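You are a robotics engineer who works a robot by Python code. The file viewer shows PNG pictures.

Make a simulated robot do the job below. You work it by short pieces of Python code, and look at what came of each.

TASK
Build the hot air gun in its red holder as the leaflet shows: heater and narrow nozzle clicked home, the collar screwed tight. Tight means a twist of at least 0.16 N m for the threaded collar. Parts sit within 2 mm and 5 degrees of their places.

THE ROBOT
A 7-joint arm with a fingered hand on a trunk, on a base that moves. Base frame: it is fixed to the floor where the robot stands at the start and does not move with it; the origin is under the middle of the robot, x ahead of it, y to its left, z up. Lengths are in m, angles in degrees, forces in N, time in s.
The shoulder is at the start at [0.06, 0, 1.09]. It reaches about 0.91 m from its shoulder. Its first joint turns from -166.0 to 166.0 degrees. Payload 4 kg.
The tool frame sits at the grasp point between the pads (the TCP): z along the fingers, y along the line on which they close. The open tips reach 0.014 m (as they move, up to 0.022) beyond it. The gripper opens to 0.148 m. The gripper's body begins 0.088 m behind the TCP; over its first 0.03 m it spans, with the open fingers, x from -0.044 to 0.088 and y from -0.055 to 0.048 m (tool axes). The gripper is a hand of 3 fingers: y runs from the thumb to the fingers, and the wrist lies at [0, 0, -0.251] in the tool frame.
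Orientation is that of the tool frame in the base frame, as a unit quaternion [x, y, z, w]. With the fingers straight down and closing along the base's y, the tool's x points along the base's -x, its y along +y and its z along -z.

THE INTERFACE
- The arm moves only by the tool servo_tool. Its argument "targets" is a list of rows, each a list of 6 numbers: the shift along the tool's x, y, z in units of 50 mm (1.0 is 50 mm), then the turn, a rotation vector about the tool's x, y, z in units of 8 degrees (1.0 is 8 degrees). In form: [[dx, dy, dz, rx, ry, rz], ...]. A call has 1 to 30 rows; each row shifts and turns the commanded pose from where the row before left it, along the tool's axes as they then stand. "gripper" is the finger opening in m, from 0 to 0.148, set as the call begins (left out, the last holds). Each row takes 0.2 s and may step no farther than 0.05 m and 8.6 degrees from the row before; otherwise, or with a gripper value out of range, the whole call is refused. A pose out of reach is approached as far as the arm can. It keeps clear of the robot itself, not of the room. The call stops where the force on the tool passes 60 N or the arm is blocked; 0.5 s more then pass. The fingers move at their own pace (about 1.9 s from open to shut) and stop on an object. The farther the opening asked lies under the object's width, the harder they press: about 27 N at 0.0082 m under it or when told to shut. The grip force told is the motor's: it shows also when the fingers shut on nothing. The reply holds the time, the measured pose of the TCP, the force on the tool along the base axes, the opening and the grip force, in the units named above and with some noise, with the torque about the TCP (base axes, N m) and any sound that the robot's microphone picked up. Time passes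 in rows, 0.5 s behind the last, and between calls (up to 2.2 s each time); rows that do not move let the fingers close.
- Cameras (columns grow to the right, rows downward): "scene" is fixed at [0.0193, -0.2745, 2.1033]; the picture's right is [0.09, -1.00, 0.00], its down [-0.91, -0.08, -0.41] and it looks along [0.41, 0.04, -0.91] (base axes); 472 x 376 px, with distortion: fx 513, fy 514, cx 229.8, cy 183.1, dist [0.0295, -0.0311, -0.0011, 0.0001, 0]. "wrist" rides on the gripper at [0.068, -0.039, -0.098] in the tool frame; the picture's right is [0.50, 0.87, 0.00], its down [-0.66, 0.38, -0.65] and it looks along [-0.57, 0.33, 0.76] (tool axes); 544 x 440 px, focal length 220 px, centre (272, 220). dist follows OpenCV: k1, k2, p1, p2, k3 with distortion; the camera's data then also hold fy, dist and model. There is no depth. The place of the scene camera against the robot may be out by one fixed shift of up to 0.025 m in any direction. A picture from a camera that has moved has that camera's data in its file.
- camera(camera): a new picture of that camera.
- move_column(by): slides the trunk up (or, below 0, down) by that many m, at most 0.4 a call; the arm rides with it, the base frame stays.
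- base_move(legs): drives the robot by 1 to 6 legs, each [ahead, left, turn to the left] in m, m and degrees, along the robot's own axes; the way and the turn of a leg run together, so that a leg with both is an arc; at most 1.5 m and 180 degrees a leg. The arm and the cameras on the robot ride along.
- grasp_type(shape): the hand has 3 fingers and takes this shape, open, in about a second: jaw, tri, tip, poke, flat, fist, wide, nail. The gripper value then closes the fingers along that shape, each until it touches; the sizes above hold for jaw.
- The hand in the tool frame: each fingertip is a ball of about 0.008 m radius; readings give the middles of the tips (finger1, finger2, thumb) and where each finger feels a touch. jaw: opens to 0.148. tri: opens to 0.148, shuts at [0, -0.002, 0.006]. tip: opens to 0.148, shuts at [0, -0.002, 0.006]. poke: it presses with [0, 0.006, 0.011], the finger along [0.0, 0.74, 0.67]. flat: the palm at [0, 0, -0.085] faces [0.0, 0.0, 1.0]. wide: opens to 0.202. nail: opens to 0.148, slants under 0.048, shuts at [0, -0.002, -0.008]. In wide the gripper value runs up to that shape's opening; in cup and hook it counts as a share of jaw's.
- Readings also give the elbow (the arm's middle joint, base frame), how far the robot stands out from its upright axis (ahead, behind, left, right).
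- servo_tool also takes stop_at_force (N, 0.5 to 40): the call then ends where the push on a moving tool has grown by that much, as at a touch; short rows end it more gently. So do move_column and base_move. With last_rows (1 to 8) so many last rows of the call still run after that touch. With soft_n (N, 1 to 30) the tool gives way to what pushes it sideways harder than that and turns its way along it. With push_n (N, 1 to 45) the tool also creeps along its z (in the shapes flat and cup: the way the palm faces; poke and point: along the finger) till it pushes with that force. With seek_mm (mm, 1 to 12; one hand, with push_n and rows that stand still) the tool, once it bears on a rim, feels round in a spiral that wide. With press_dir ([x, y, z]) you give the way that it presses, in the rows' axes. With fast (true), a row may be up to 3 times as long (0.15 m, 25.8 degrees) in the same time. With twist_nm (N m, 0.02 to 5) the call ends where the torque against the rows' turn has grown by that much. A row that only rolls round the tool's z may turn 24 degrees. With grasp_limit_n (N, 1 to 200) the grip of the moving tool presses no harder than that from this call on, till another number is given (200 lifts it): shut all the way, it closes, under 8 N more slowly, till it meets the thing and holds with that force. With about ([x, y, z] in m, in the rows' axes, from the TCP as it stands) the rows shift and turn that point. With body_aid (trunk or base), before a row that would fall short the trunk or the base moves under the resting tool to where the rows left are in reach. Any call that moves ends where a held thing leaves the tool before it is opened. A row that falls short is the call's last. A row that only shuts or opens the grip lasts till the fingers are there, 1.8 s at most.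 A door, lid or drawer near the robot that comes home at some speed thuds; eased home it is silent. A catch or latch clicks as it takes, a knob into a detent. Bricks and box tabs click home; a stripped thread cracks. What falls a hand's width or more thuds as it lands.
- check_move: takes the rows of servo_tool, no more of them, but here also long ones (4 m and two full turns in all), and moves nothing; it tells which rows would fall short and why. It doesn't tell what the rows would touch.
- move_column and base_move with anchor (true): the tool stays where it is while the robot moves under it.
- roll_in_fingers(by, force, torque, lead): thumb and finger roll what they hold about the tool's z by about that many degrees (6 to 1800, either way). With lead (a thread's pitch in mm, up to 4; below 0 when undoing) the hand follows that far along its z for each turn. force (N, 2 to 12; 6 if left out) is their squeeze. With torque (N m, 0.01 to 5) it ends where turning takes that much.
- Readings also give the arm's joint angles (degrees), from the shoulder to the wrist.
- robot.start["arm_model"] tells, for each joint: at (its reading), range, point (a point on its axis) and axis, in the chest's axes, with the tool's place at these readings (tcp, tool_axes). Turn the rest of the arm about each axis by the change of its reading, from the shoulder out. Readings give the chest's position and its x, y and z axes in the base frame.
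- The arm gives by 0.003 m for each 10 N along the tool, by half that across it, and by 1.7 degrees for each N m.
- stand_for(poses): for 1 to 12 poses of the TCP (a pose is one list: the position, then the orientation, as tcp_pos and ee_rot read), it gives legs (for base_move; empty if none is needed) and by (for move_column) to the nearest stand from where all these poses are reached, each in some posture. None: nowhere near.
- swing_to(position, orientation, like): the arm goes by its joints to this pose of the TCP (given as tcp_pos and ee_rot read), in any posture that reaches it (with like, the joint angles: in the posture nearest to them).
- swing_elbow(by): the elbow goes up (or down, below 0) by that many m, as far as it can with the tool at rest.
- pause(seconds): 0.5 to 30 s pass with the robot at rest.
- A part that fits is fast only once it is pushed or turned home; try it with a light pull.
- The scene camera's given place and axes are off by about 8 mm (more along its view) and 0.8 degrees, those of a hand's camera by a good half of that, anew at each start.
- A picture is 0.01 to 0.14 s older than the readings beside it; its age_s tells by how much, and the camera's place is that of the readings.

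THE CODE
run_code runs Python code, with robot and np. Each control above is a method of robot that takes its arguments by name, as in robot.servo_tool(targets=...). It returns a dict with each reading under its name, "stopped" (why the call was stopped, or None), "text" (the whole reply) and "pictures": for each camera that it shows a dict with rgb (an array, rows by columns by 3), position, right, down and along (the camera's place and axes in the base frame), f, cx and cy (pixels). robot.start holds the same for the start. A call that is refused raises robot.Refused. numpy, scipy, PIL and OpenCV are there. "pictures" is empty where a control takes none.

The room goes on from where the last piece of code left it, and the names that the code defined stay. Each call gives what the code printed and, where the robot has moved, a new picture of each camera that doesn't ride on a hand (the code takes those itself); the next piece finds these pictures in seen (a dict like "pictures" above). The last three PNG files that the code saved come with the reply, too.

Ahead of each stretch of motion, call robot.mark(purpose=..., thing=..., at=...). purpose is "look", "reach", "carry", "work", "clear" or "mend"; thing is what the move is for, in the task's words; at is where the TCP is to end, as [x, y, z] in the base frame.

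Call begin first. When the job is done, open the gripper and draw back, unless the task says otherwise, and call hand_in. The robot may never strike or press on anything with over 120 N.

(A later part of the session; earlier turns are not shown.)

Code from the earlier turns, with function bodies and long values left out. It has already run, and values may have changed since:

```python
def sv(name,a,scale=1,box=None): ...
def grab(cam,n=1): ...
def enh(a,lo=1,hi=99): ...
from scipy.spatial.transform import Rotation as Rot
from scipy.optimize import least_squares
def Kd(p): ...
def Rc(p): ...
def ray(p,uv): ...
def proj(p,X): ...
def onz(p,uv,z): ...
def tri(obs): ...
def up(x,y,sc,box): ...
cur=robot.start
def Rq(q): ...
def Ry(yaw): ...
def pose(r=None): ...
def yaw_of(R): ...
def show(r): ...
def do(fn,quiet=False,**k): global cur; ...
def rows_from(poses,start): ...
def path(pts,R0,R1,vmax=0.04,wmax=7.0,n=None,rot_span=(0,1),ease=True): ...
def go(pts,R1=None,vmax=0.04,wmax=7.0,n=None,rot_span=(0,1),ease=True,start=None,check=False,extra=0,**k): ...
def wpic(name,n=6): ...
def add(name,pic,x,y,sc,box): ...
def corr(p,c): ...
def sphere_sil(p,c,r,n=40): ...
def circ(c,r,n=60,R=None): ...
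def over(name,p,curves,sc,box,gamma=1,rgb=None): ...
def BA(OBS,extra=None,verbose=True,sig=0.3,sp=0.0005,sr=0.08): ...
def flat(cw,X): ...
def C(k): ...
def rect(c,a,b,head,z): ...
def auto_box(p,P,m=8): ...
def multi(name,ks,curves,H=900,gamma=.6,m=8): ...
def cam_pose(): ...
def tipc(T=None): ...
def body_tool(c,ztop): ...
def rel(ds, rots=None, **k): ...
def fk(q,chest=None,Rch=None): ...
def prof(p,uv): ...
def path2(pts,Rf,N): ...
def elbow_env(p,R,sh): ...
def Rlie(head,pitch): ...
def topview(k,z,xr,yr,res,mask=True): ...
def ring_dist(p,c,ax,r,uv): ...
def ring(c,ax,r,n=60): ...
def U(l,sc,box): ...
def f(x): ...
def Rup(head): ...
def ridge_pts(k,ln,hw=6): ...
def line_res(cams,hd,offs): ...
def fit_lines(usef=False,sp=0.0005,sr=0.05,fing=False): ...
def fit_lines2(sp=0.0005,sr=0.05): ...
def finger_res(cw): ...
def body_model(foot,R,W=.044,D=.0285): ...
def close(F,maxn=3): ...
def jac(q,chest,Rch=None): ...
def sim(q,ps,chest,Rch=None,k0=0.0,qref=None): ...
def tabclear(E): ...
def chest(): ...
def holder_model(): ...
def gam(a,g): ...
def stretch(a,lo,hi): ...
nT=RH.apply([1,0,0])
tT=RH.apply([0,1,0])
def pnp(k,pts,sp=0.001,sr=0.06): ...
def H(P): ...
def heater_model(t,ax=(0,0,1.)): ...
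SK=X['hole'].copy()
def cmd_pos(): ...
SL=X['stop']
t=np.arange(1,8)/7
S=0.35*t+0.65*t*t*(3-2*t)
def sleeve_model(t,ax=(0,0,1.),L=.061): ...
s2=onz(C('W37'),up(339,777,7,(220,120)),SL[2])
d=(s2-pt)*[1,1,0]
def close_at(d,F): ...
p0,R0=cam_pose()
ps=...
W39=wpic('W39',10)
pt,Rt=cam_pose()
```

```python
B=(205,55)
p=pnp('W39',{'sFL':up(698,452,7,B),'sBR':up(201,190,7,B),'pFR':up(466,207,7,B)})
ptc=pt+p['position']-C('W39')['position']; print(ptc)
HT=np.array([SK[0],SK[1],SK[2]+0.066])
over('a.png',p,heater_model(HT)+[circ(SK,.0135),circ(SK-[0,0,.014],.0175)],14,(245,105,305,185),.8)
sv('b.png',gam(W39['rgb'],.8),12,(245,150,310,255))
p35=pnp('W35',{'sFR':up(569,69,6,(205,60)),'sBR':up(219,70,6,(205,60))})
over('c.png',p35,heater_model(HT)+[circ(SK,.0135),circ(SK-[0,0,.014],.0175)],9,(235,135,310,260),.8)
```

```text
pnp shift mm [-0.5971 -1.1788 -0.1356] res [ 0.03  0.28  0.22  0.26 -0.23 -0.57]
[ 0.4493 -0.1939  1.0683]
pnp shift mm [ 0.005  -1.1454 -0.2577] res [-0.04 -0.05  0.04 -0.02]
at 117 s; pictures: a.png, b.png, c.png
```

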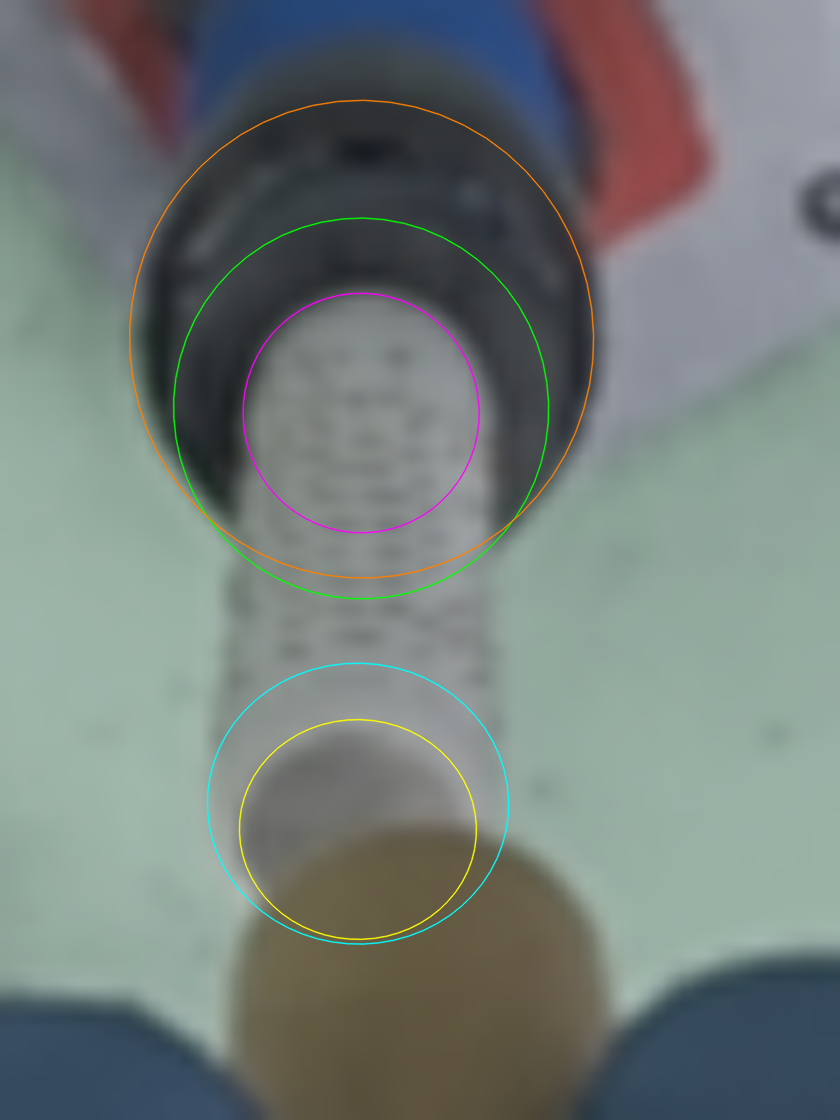

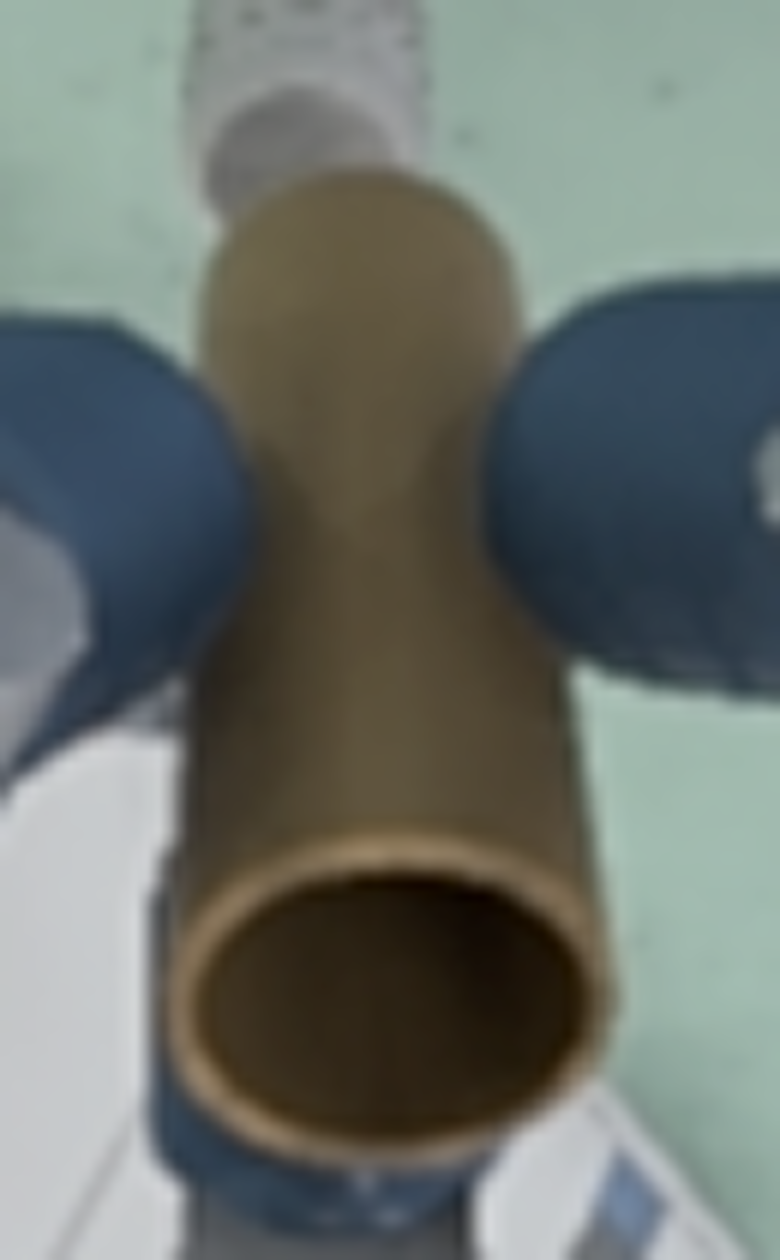

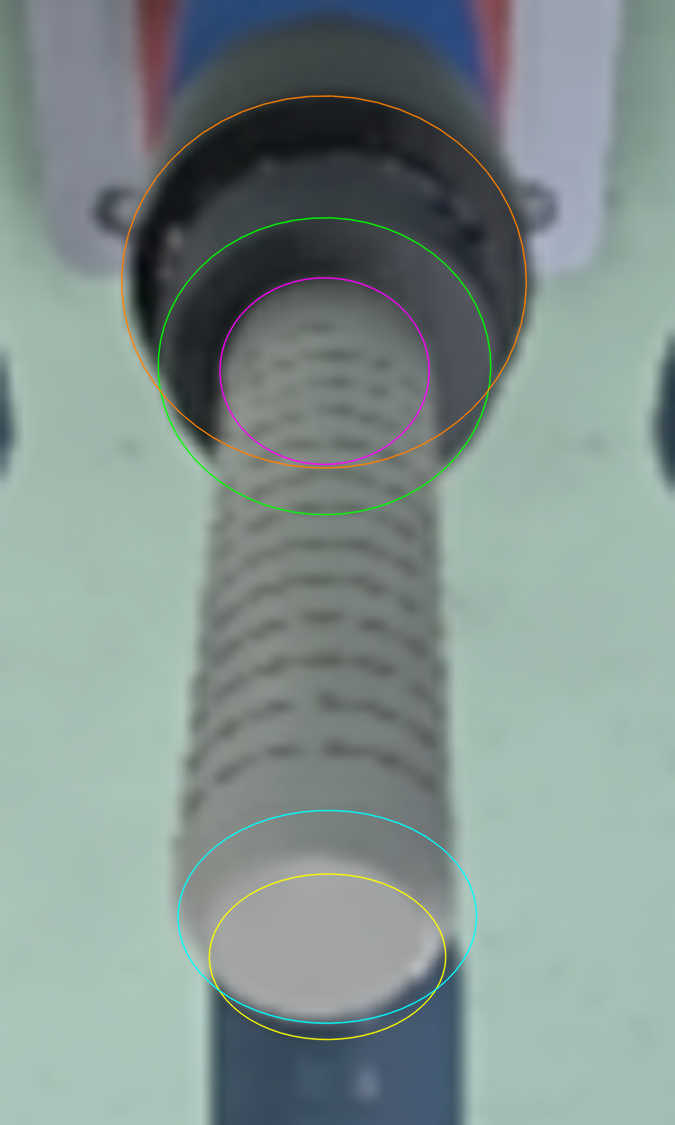

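```python
HT,e=tri([(p35,up(318,938,9,(235,135))),(p,up(356,838,14,(245,105)))]); print(HT,e)
print(onz(p,up(356,838,14,(245,105)),1.0122),onz(p35,up(318,938,9,(235,135)),1.0122))
def sil_dist(p,c,ax,r,uv):
    out=[]
    for q in uv:
        o,v=ray(p,q); n=np.cross(v,ax); n/=np.linalg.norm(n); out.append((abs((c-o)@n)-r)*p['f']/np.linalg.norm(c-o))
    return np.array(out)
def fit_part(p,rings,sils,x0,prior=None):
    def f(x):
        ax=np.array([x[3],x[4],1.]); ax/=np.linalg.norm(ax)
        r=[ring_dist(p,x[:3]-ax*d,ax,r,uv) for uv,r,d in rings]+[sil_dist(p,x[:3]-ax*d,ax,r,uv) for uv,r,d in sils]
        return np.r_[np.concatenate(r)/0.3,[(x[2]-prior[0])/prior[1]] if prior else []]
    s=least_squares(f,x0,x_scale=[1e-3]*3+[.02]*2); x=s.x; ax=np.array([x[3],x[4],1.]); ax/=np.linalg.norm(ax)
    sd=np.sqrt(np.diag(np.linalg.inv(s.jac.T@s.jac))); print('res',np.round(s.fun*.3,1),'sd',sd[:3]*1e3,np.degrees(sd[3:])); return x[:3],ax
B=(245,150)
top,ax=fit_part(p,[(U([(392,830),(167,1005),(619,995),(390,1172),(240,880),(550,875),(235,1120),(555,1112)],12,B),.0106,0),(U([(392,872),(200,1005),(587,1000),(390,1140)],12,B),.0089,0),(U([(360,167),(250,210),(475,212),(203,290),(517,290)],12,B),.0105,.061)],[(U([(186,760),(582,760)],12,B),.0105,.012)],np.r_[ptc+[0,0,.018],0,0],(ptc[2]+.0178,.0007))
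bot=top-ax*.061; print('top',top,'ax',ax,'bot',bot,'tcp',ptc)
```

```text
[ 0.45   -0.1952  1.0106] [0.000269983296395154, 0.000269983296395105]
[ 0.4498 -0.1958  1.0122] [ 0.4499 -0.1971  1.0122]
res [ 0.6 -0.3 -0.5  0.7  0.2  0.1 -0.2 -0.1 -0.5  0.  -0.  -0.   0.5  0.1 -0.  -0.4 -0.5 -0.9 -0.7 -0.6] sd [0.1343 0.2819 0.3274] [0.1596 0.1981]
top [ 0.4483 -0.1888  1.0847] ax [-0.0036  0.0248  0.9997] bot [ 0.4485 -0.1903  1.0237] tcp [ 0.4493 -0.1939  1.0683]
at 117 s; pictures: none, as the robot has not moved
```

```python
rv=np.cross(ax,[0.006,0.003,1.]); Q=Rot.from_rotvec(rv)
d=np.array([0.4499,-0.1955,1.0137])-(ptc+Q.apply(bot-ptc)); print(d)
S=(0.3,0.65,0.9,1)
rel([d*[min(1,1.3*s),min(1,1.3*s),s] for s in S],[np.degrees(rv)*s for s in S],stop_at_force=2)
W40=wpic('W40',8); pt,Rt=cam_pose()
sv('a.png',gam(W40['rgb'],.7),7,(205,50,345,255))
sv('b.png',gam(W40['rgb'],.8),16,(245,135,305,195))
```

```text
[ 0.0018 -0.0062 -0.0101]
stopped: None
clock: 118.2 | tcp_pos: [0.4529, -0.2001, 1.0583] | ee_rot: [-0.3, 0.954, 0.012, -0.002] | wrist_force: [-0.4, -0.8, -0.5] | moment: [0.02, -0.01, 0.01] | opening: 0.0133 | finger_force: 4.5 | fingertips: [[0.015, 0.0092, 0.0058], [-0.015, 0.0093, 0.0062], [0.0001, -0.0132, 0.0057]] | touch: [[0.0084, 0.0079, 0.0062], [-0.0081, 0.0068, 0.0055], [-0.0001, -0.0072, 0.0059]] | joint angles: [-2.8, 18.1, 35.3, 98.1, -9.8, 66.9, -78.2] | joints allow a turn about the tool's z of: [260.0, -140.0] | robot x, y, heading: [0.0566, -0.4804, 6.1]
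rotvec vs down [ 1.3965  0.2327 34.9114]
cam tcp [ 0.4521 -0.2006  1.0593] [ 1.3264  0.4052 34.9214] moved mm [ 2.2049 -7.826  -9.1234]
at 118 s; pictures: scene, a.png, b.png
```

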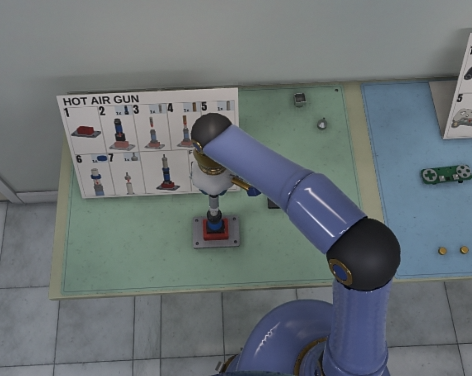

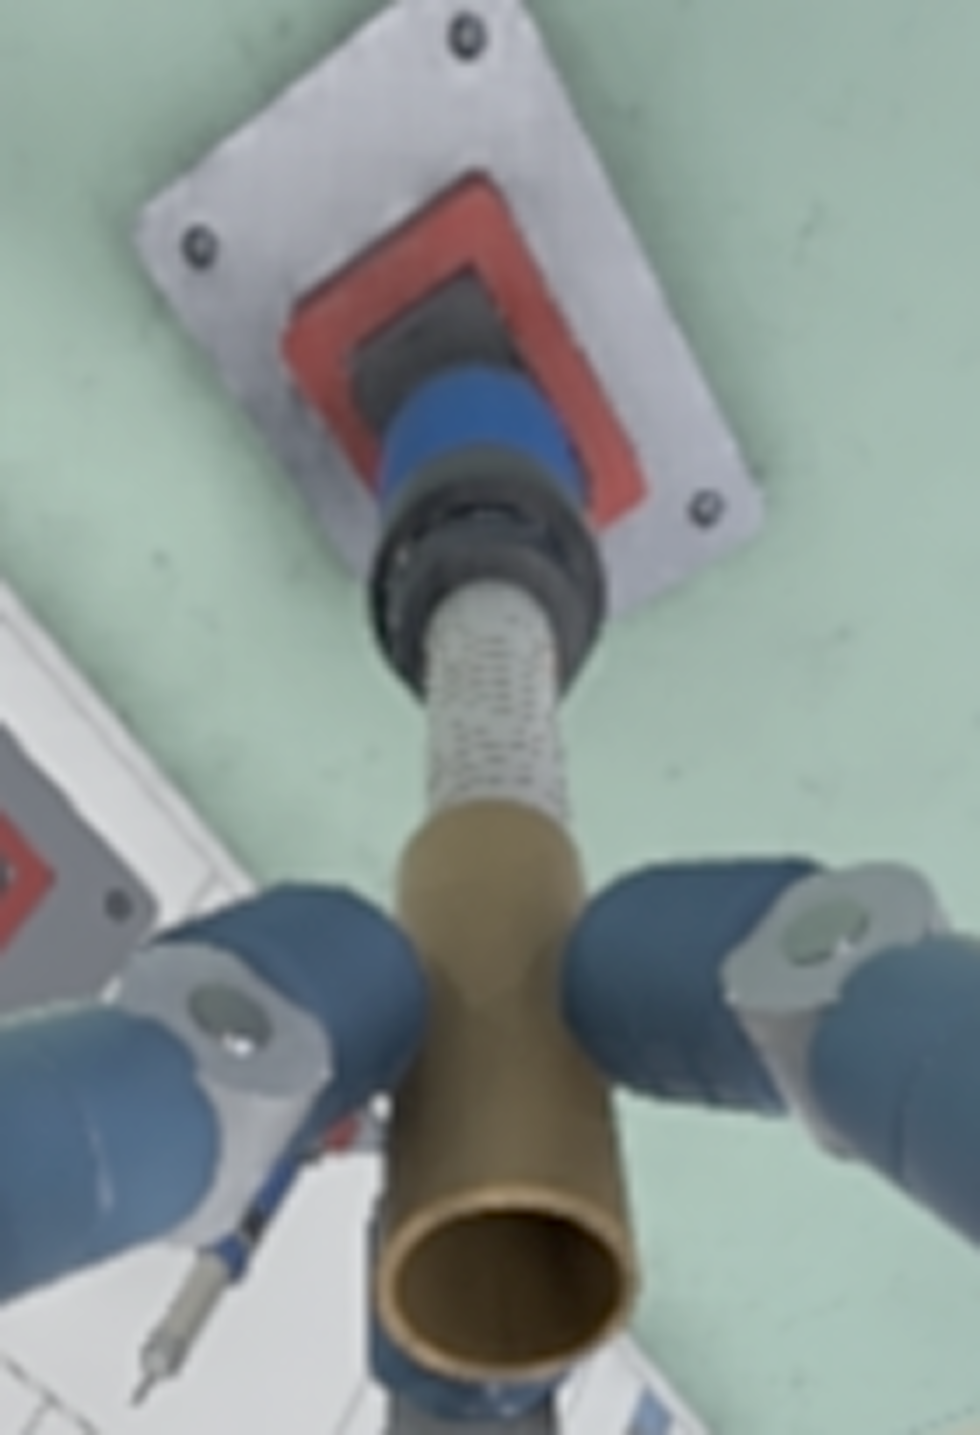

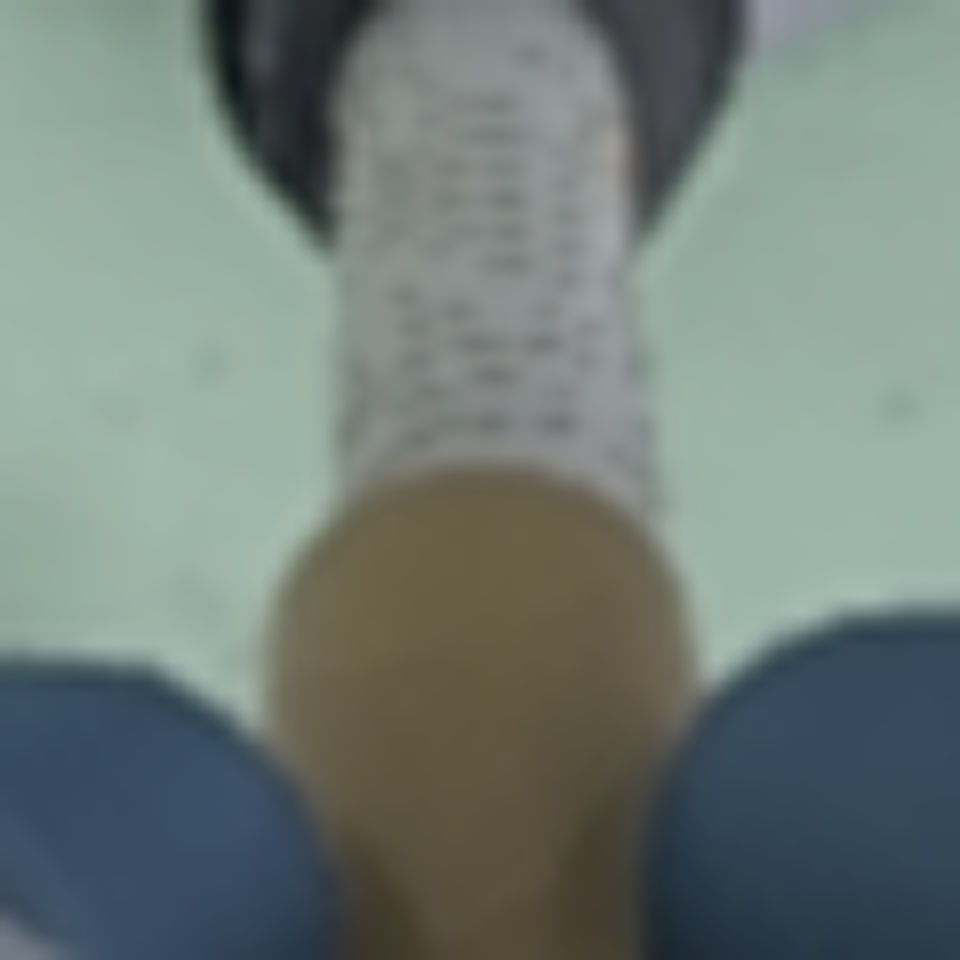

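```python
def inhand(p_old,p_new,P): return p_new['position']+Rc(p_new)@(Rc(p_old).T@(P-p_old['position']))
B=(205,50)
p40=pnp('W40',{'sFL':up(706,508,7,B),'sBR':up(199,246,7,B),'sFR':up(466,36,7,B),'pFR':up(475,263,7,B)})
b2=inhand(p,p40,bot); print(b2); d=(np.array([0.4499,-0.1955,0])-b2)*[1,1,0]; print(d)
assert np.linalg.norm(d)<0.003
d=d*0.7
zs=[0,0.0015,0.003,0.005,0.007,0.010,0.014]+list(np.arange(0.019,0.061,0.005))+[0.062,0.0645,0.067,0.069,0.071,0.073]
rel([d+[0,0,-z] for z in zs],stop_at_force=2.5)
W41=wpic('W41',6); pt,Rt=cam_pose()
sv('a.png',gam(W41['rgb'],.7),7,(205,50,345,255))
```

```text
pnp shift mm [ 0.7086 -0.0011 -0.6807] res [ 0.02  0.02  0.26  0.16  0.07  0.18 -0.39 -0.36]
[ 0.4515 -0.1961  1.0141]
[-0.0016  0.0006 -0.    ]
stopped: stopped in row 6: the force on the tool changed by as much as was asked; the commanded pose now lies on the row's line, as far along as the tool got
clock: 120.0 | tcp_pos: [0.4515, -0.2008, 1.0534] | ee_rot: [-0.3, 0.954, 0.012, -0.002] | wrist_force: [-0.2, -0.9, -0.1] | moment: [0.0, 0.0, -0.01] | opening: 0.0133 | finger_force: 5.4 | fingertips: [[0.0136, 0.009, 0.0061], [-0.0149, 0.0076, 0.0051], [0.0001, -0.0132, 0.0057]] | touch: [[0.009, 0.0077, 0.0053], [-0.009, 0.0066, 0.0052], [0.0007, -0.0069, 0.0054]] | joint angles: [-2.8, 18.0, 35.3, 99.2, -9.7, 65.9, -78.1] | joints allow a turn about the tool's z of: [260.0, -140.0] | robot x, y, heading: [0.0566, -0.4804, 6.1] | stopped in row 6: the force on the tool changed by as much as was asked; the commanded pose now lies on the row's line, as far along as the tool got
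rotvec vs down [ 1.3965  0.2327 34.9114]
cam tcp [ 0.4498 -0.2014  1.0537] [ 1.2774  0.2582 34.9996] moved mm [-2.336  -0.8606 -5.6163]
at 120 s; pictures: scene, a.png
```

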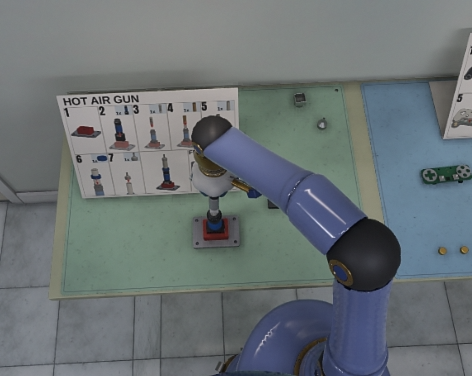

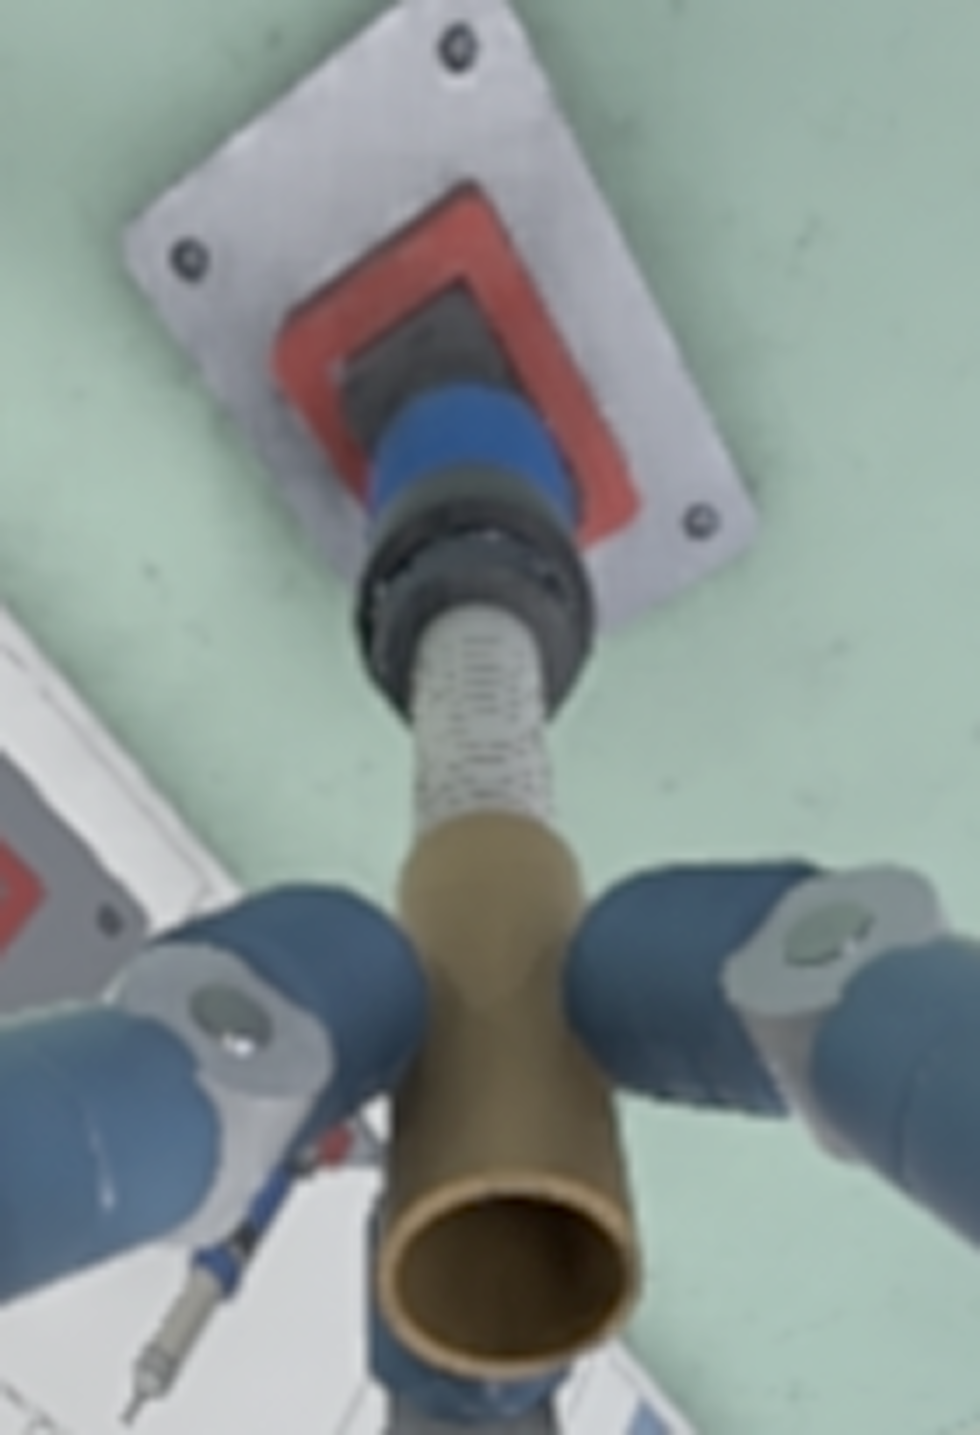

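```python
p41=pnp('W41',{'sFL':up(701,521,7,B),'sBR':up(189,259,7,B),'sFR':up(457,47,7,B),'pFR':up(467,277,7,B)})
ptc=pt+p41['position']-C('W41')['position']; print(ptc)
sv('b.png',gam(W41['rgb'],.8),12,(245,150,310,255))
over('a.png',p41,heater_model(np.array([0.4499,-0.1955,1.0115]))+[circ(SK,.0135),circ(SK-[0,0,.014],.0175)],14,(245,115,305,195),.8)
```

```text
pnp shift mm [ 0.444   0.3788 -0.2808] res [ 0.05  0.18  0.2   0.04  0.21  0.2  -0.46 -0.37]
[ 0.4502 -0.201   1.0534]
at 120 s; pictures: b.png, a.png
```

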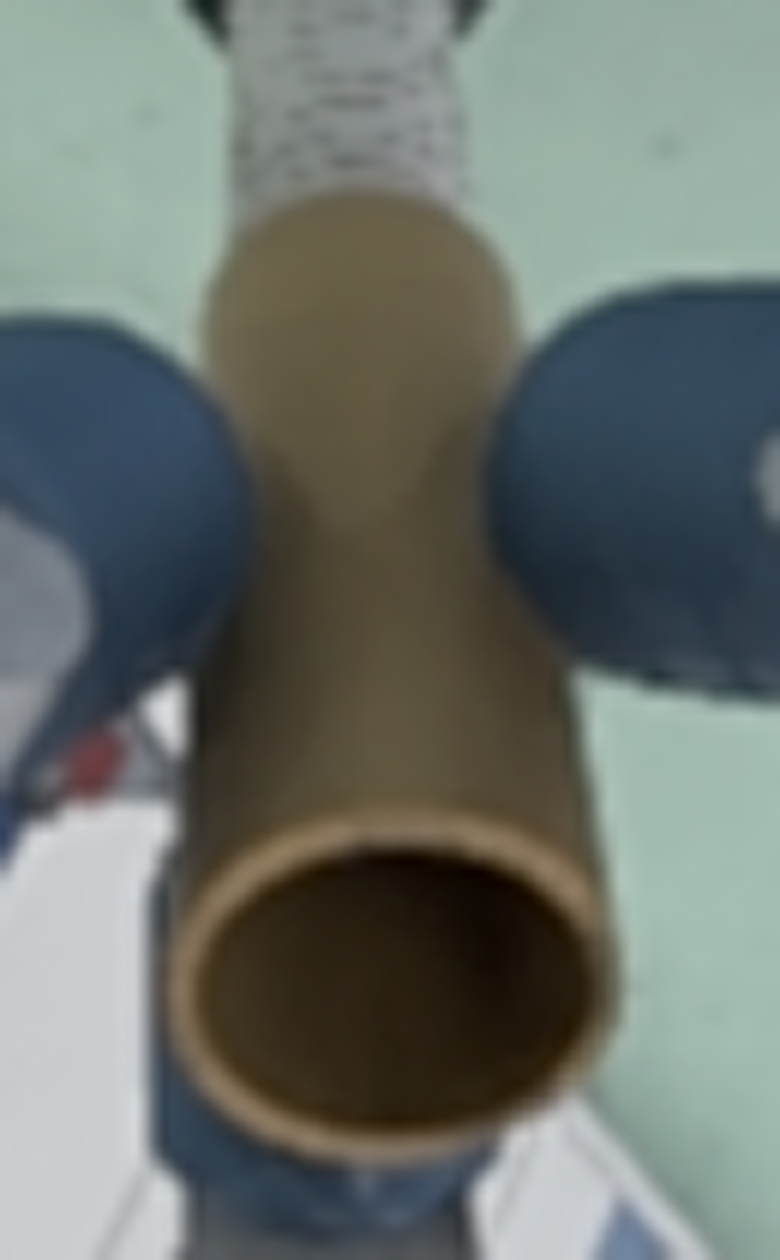

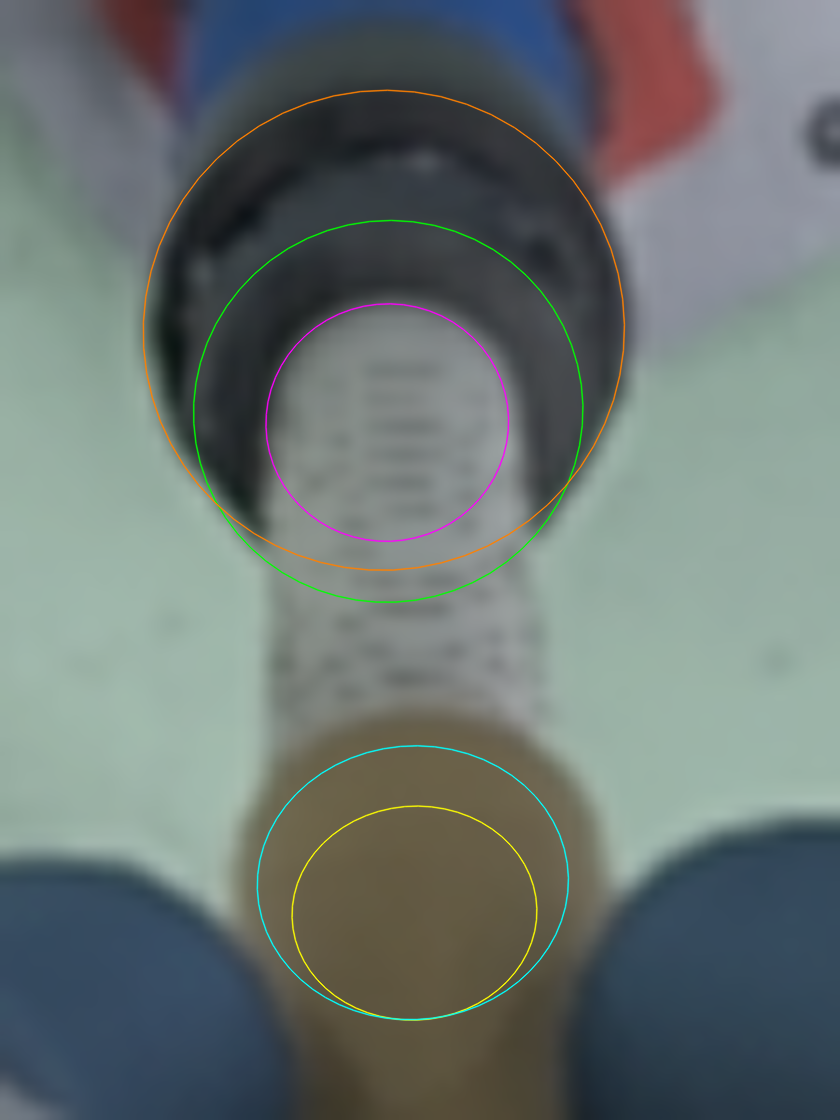

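```python
Bz=(245,150)
top,ax=fit_part(p41,[(U([(395,808),(168,990),(622,985),(390,1168),(240,860),(555,855),(235,1112),(555,1103)],12,Bz),.0106,0),(U([(395,849),(200,990),(591,985),(390,1133)],12,Bz),.0089,0),(U([(360,186),(250,230),(475,232),(205,305),(518,305)],12,Bz),.0105,.061)],[(U([(188,760),(588,760)],12,Bz),.0105,.012)],np.r_[ptc+[0,0,.018],0,0],(ptc[2]+.0178,.0007))
bot=top-ax*.061; print('top',top,'ax',ax,'bot',bot,'grip',top-ax*.024)
```

```text
res [ 0.5 -0.4 -0.5  0.9  0.2  0.1 -0.1 -0.3 -0.3  0.1 -0.   0.   0.5  0.1 -0.1 -0.3 -0.4 -1.  -0.5 -0.5] sd [0.1298 0.286  0.3236] [0.1591 0.1936]
top [ 0.4489 -0.1972  1.0701] ax [-0.0091 -0.0307  0.9995] bot [ 0.4495 -0.1953  1.0091] grip [ 0.4491 -0.1964  1.0461]
at 120 s; pictures: none, as the robot has not moved
```

```python
d=np.array([0.0006,0.0018,0]); rv=np.array([-1.8,0.4,0])
zs=[0,0,0.0015,0.003,0.005,0.007,0.010,0.014]+list(np.arange(0.018,0.056,0.0046))+[0.058,0.0605,0.063,0.065,0.067]
rel([d*min(1,(i+1)/2)+[0,0,-z] for i,z in enumerate(zs)],[rv*min(1,(i+1)/2) for i in range(len(zs))],stop_at_force=3)
W42=wpic('W42',6); pt,Rt=cam_pose()
sv('a.png',gam(W42['rgb'],.7),7,(205,50,345,255))
```

```text
stopped: stopped in row 22: the force on the tool changed by as much as was asked; the commanded pose now lies on the row's line, as far along as the tool got
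clock: 125.3 | tcp_pos: [0.4502, -0.1973, 0.9902] | ee_rot: [-0.299, 0.954, -0.004, -0.009] | wrist_force: [1.1, -0.7, 1.6] | moment: [0.02, 0.01, -0.04] | opening: 0.0133 | finger_force: 6.8 | fingertips: [[0.0136, 0.009, 0.0061], [-0.0159, 0.0091, 0.0055], [0.0001, -0.0132, 0.0057]] | touch: [[0.0087, 0.0078, 0.0058], [-0.0095, 0.0078, 0.0066], [-0.0001, -0.0067, 0.0058]] | joint angles: [-6.0, 23.8, 33.3, 103.5, -15.0, 58.2, -73.4] | joints allow a turn about the tool's z of: [310.0, -140.0] | robot x, y, heading: [0.0566, -0.4804, 6.1] | stopped in row 22: the force on the tool changed by as much as was asked; the commanded pose now lies on the row's line, as far along as the tool got
rotvec vs down [-0.4656  1.0476 34.8026]
cam tcp [ 0.4522 -0.1988  0.989 ] [-0.454   0.9884 34.8244] moved mm [  2.4034   2.6183 -64.7127]
at 125 s; pictures: scene, a.png
```

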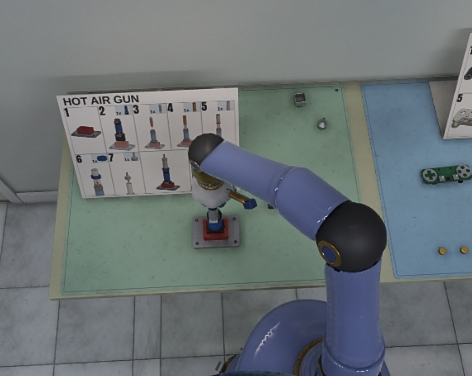

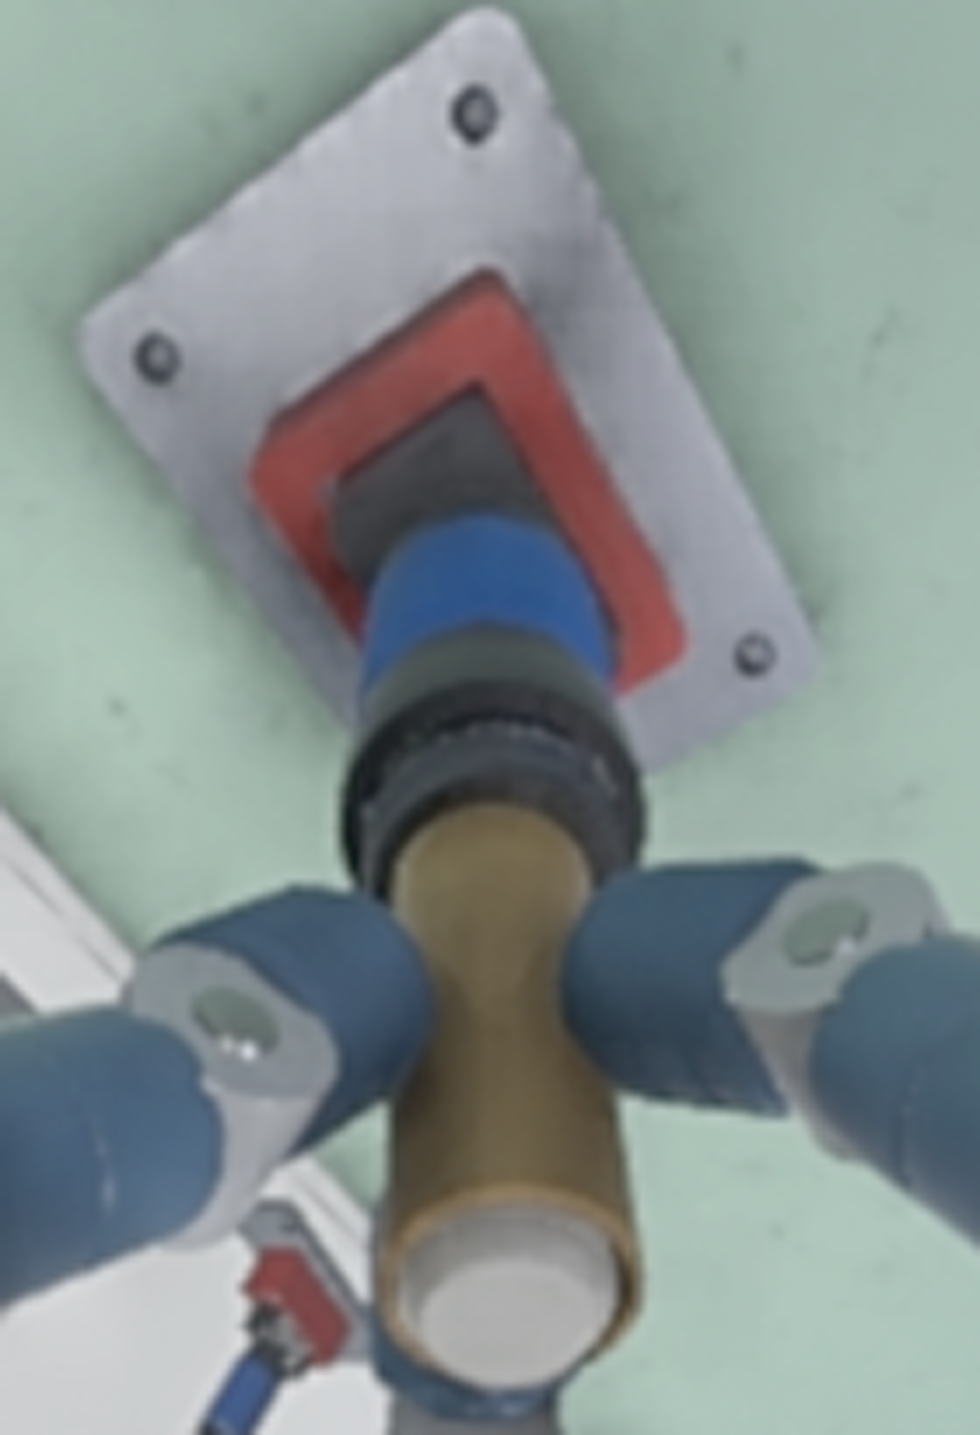

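```python
robot.mark(purpose='clear',thing='tan sleeve',at=[0.45,-0.197,1.17])
do('servo_tool',targets=[[0]*6],gripper=0.055,quiet=True); print(cur['opening'])
W43=wpic('W43',8)
p0,R0=cam_pose()
go([p0+[0,0,0.06],[0.44,-0.21,1.17]],Ry(15),start=(p0,R0),vmax=0.04,rot_span=(.25,1))
W44=wpic('W44',8)
sv('a.png',gam(W43['rgb'],.7),6,(205,50,345,265))
sv('b.png',gam(W44['rgb'],.8),2.5)
for k,xy,z in (('W26',(1327,537),.805),('W36',(1245,768),.805),('W1',(1030,540),.805),('W36',(637,715),.806),('W27',(350,640),.806),('W27',(512,640),.806),('W36',(372,688),.805),('W36',(612,830),.805),('W29',(5,735),.805),('W29',(180,878),.805)):
    P=onz(C(k),up(*xy,2.5,(0,0)),z); print(k,P,round(P@nT,3),round(P@tT,3))
print(cur['elbow'],cur['stands out'])
```

```text
0.0551
stopped: None
clock: 128.4 | tcp_pos: [0.4429, -0.2088, 1.1706] | ee_rot: [-0.13, 0.992, 0.003, -0.003] | wrist_force: [0.6, -0.2, -0.4] | moment: [0.05, 0.01, 0.05] | opening: 0.0551 | finger_force: 0.1 | fingertips: [[0.0313, 0.0178, 0.0057], [-0.0316, 0.0175, 0.0059], [0.0003, -0.0358, 0.0059]] | joint angles: [-5.2, 12.1, 32.6, 84.7, -6.1, 85.1, -61.0] | joints allow a turn about the tool's z of: [240.0, -150.0] | robot x, y, heading: [0.0566, -0.4804, 6.1]
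rotvec vs down [ 0.3446  0.3446 14.9319]
rows 6 err mm [2.9 1.2 0.6]
W26 [0.2556 0.1887 0.805 ] 0.277 0.155
W36 [0.2521 0.1822 0.805 ] 0.273 0.149
W1 [0.325  0.2066 0.805 ] 0.348 0.165
W36 [ 0.7304 -0.147   0.806 ] 0.706 -0.237
W27 [ 0.7355 -0.1461  0.806 ] 0.712 -0.236
W27 [ 0.6352 -0.1572  0.806 ] 0.611 -0.235
W36 [ 0.902  -0.2691  0.805 ] 0.862 -0.379
W36 [0.863  0.0424 0.805 ] 0.862 -0.065
W29 [ 0.881  -0.1364  0.805 ] 0.857 -0.245
W29 [0.8796 0.0584 0.805 ] 0.88 -0.051
[0.205, -0.4355, 1.4126] [0.48, 0.291, 0.312, 0.288]
at 128 s; pictures: scene, a.png, b.png
```

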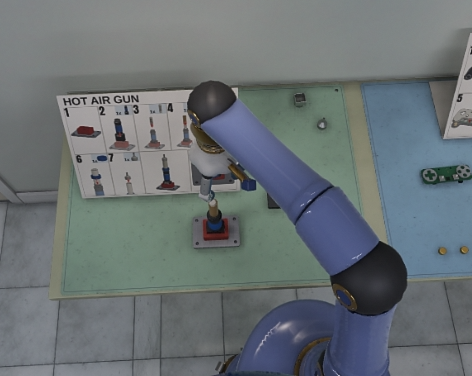

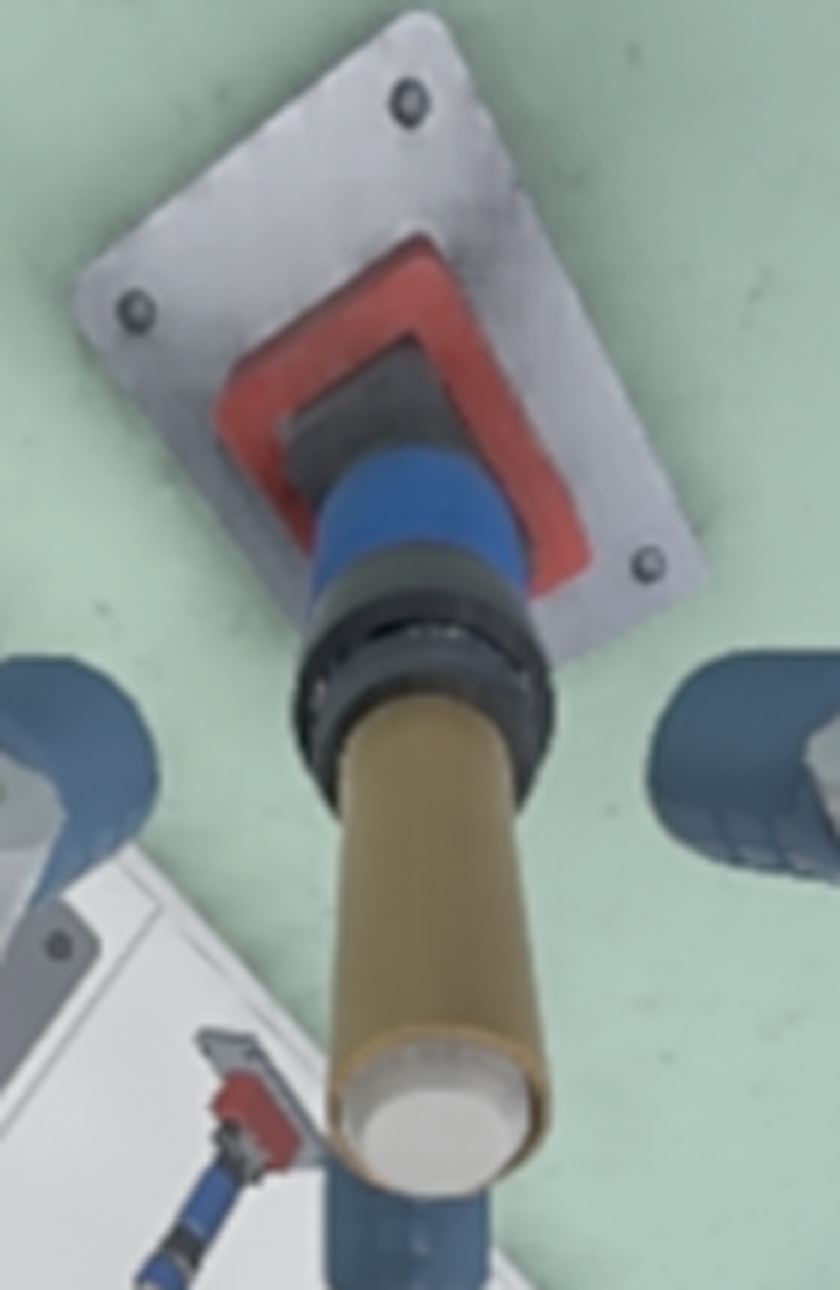

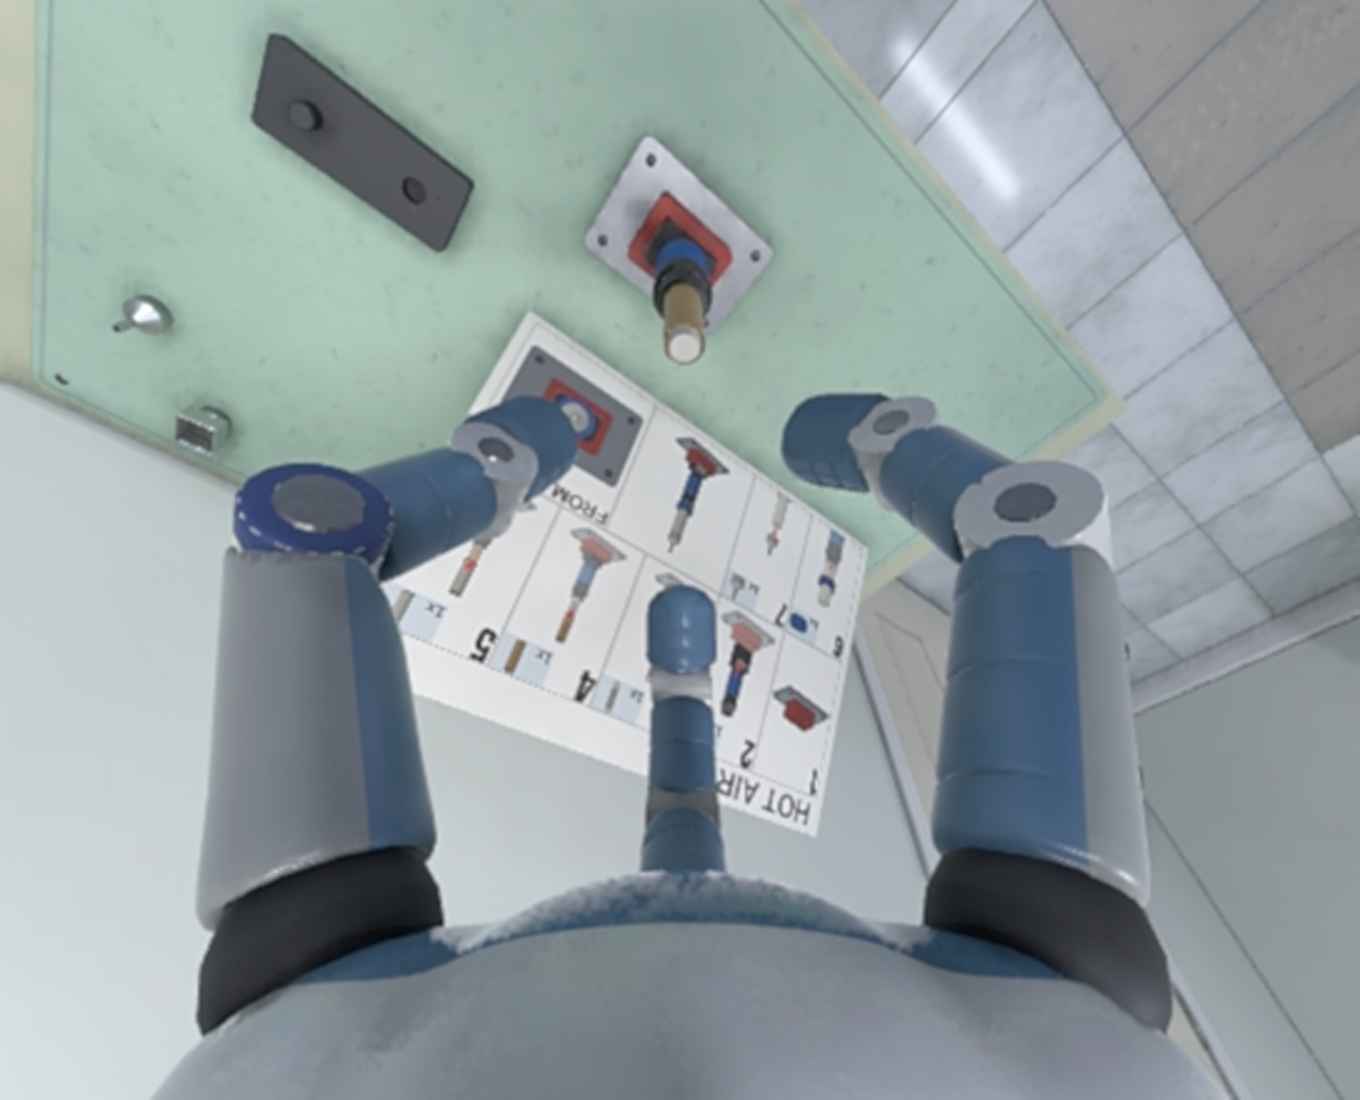

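```python
LT,e=tri([(C('S0'),(56.5,95.5)),(C('W44'),up(816,837,2.5,(0,0)))]); print('leaflet top left',LT,LT@nT,LT@tT,e)
def base_nt():
    c,R=chest(); return c@nT,c@tT,R.as_rotvec(degrees=True)[2]-7.14
print(base_nt())
robot.mark(purpose='reach',thing='steel tube behind the leaflet',at=[0.81,-0.013,0.86])
do('base_move',legs=[[-0.035,0.64,0.9],[0,0.50,-90]]); print(base_nt(),cam_pose()[0]@nT,cam_pose()[0]@tT)
W45=wpic('W45',4); sv('b.png',gam(W45['rgb'],.8),2.5)
```

```text
leaflet top left [0.6601 0.1803 1.0679] 0.6774092931777155 0.09687574623842111 [0.001348806113846487, 0.0013488061138463726]
(np.float64(-0.008399217914574259), np.float64(-0.4821952541641441), np.float64(-0.8763704906343293))
stopped: None
clock: 137.0 | tcp_pos: [0.5051, 0.1441, 1.1696] | ee_rot: [0.587, 0.81, 0.003, 0.0] | wrist_force: [-0.2, 0.3, -0.4] | moment: [0.02, -0.01, 0.03] | opening: 0.0551 | finger_force: 0.1 | fingertips: [[0.0313, 0.0178, 0.0057], [-0.0316, 0.0175, 0.0059], [0.0003, -0.0358, 0.0059]] | joint angles: [-5.2, 12.2, 32.6, 84.6, -6.1, 85.1, -61.0] | robot x, y, heading: [0.2172, 0.5227, -80.4] | cut short: leg 2
rotvec vs down [  0.3673   0.     -71.8608]
(np.float64(0.27816420833453026), np.float64(0.4892194938896284), np.float64(-87.8340454215378)) 0.5182552171865684 0.08076312577940707
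at 137 s; pictures: scene, b.png
```

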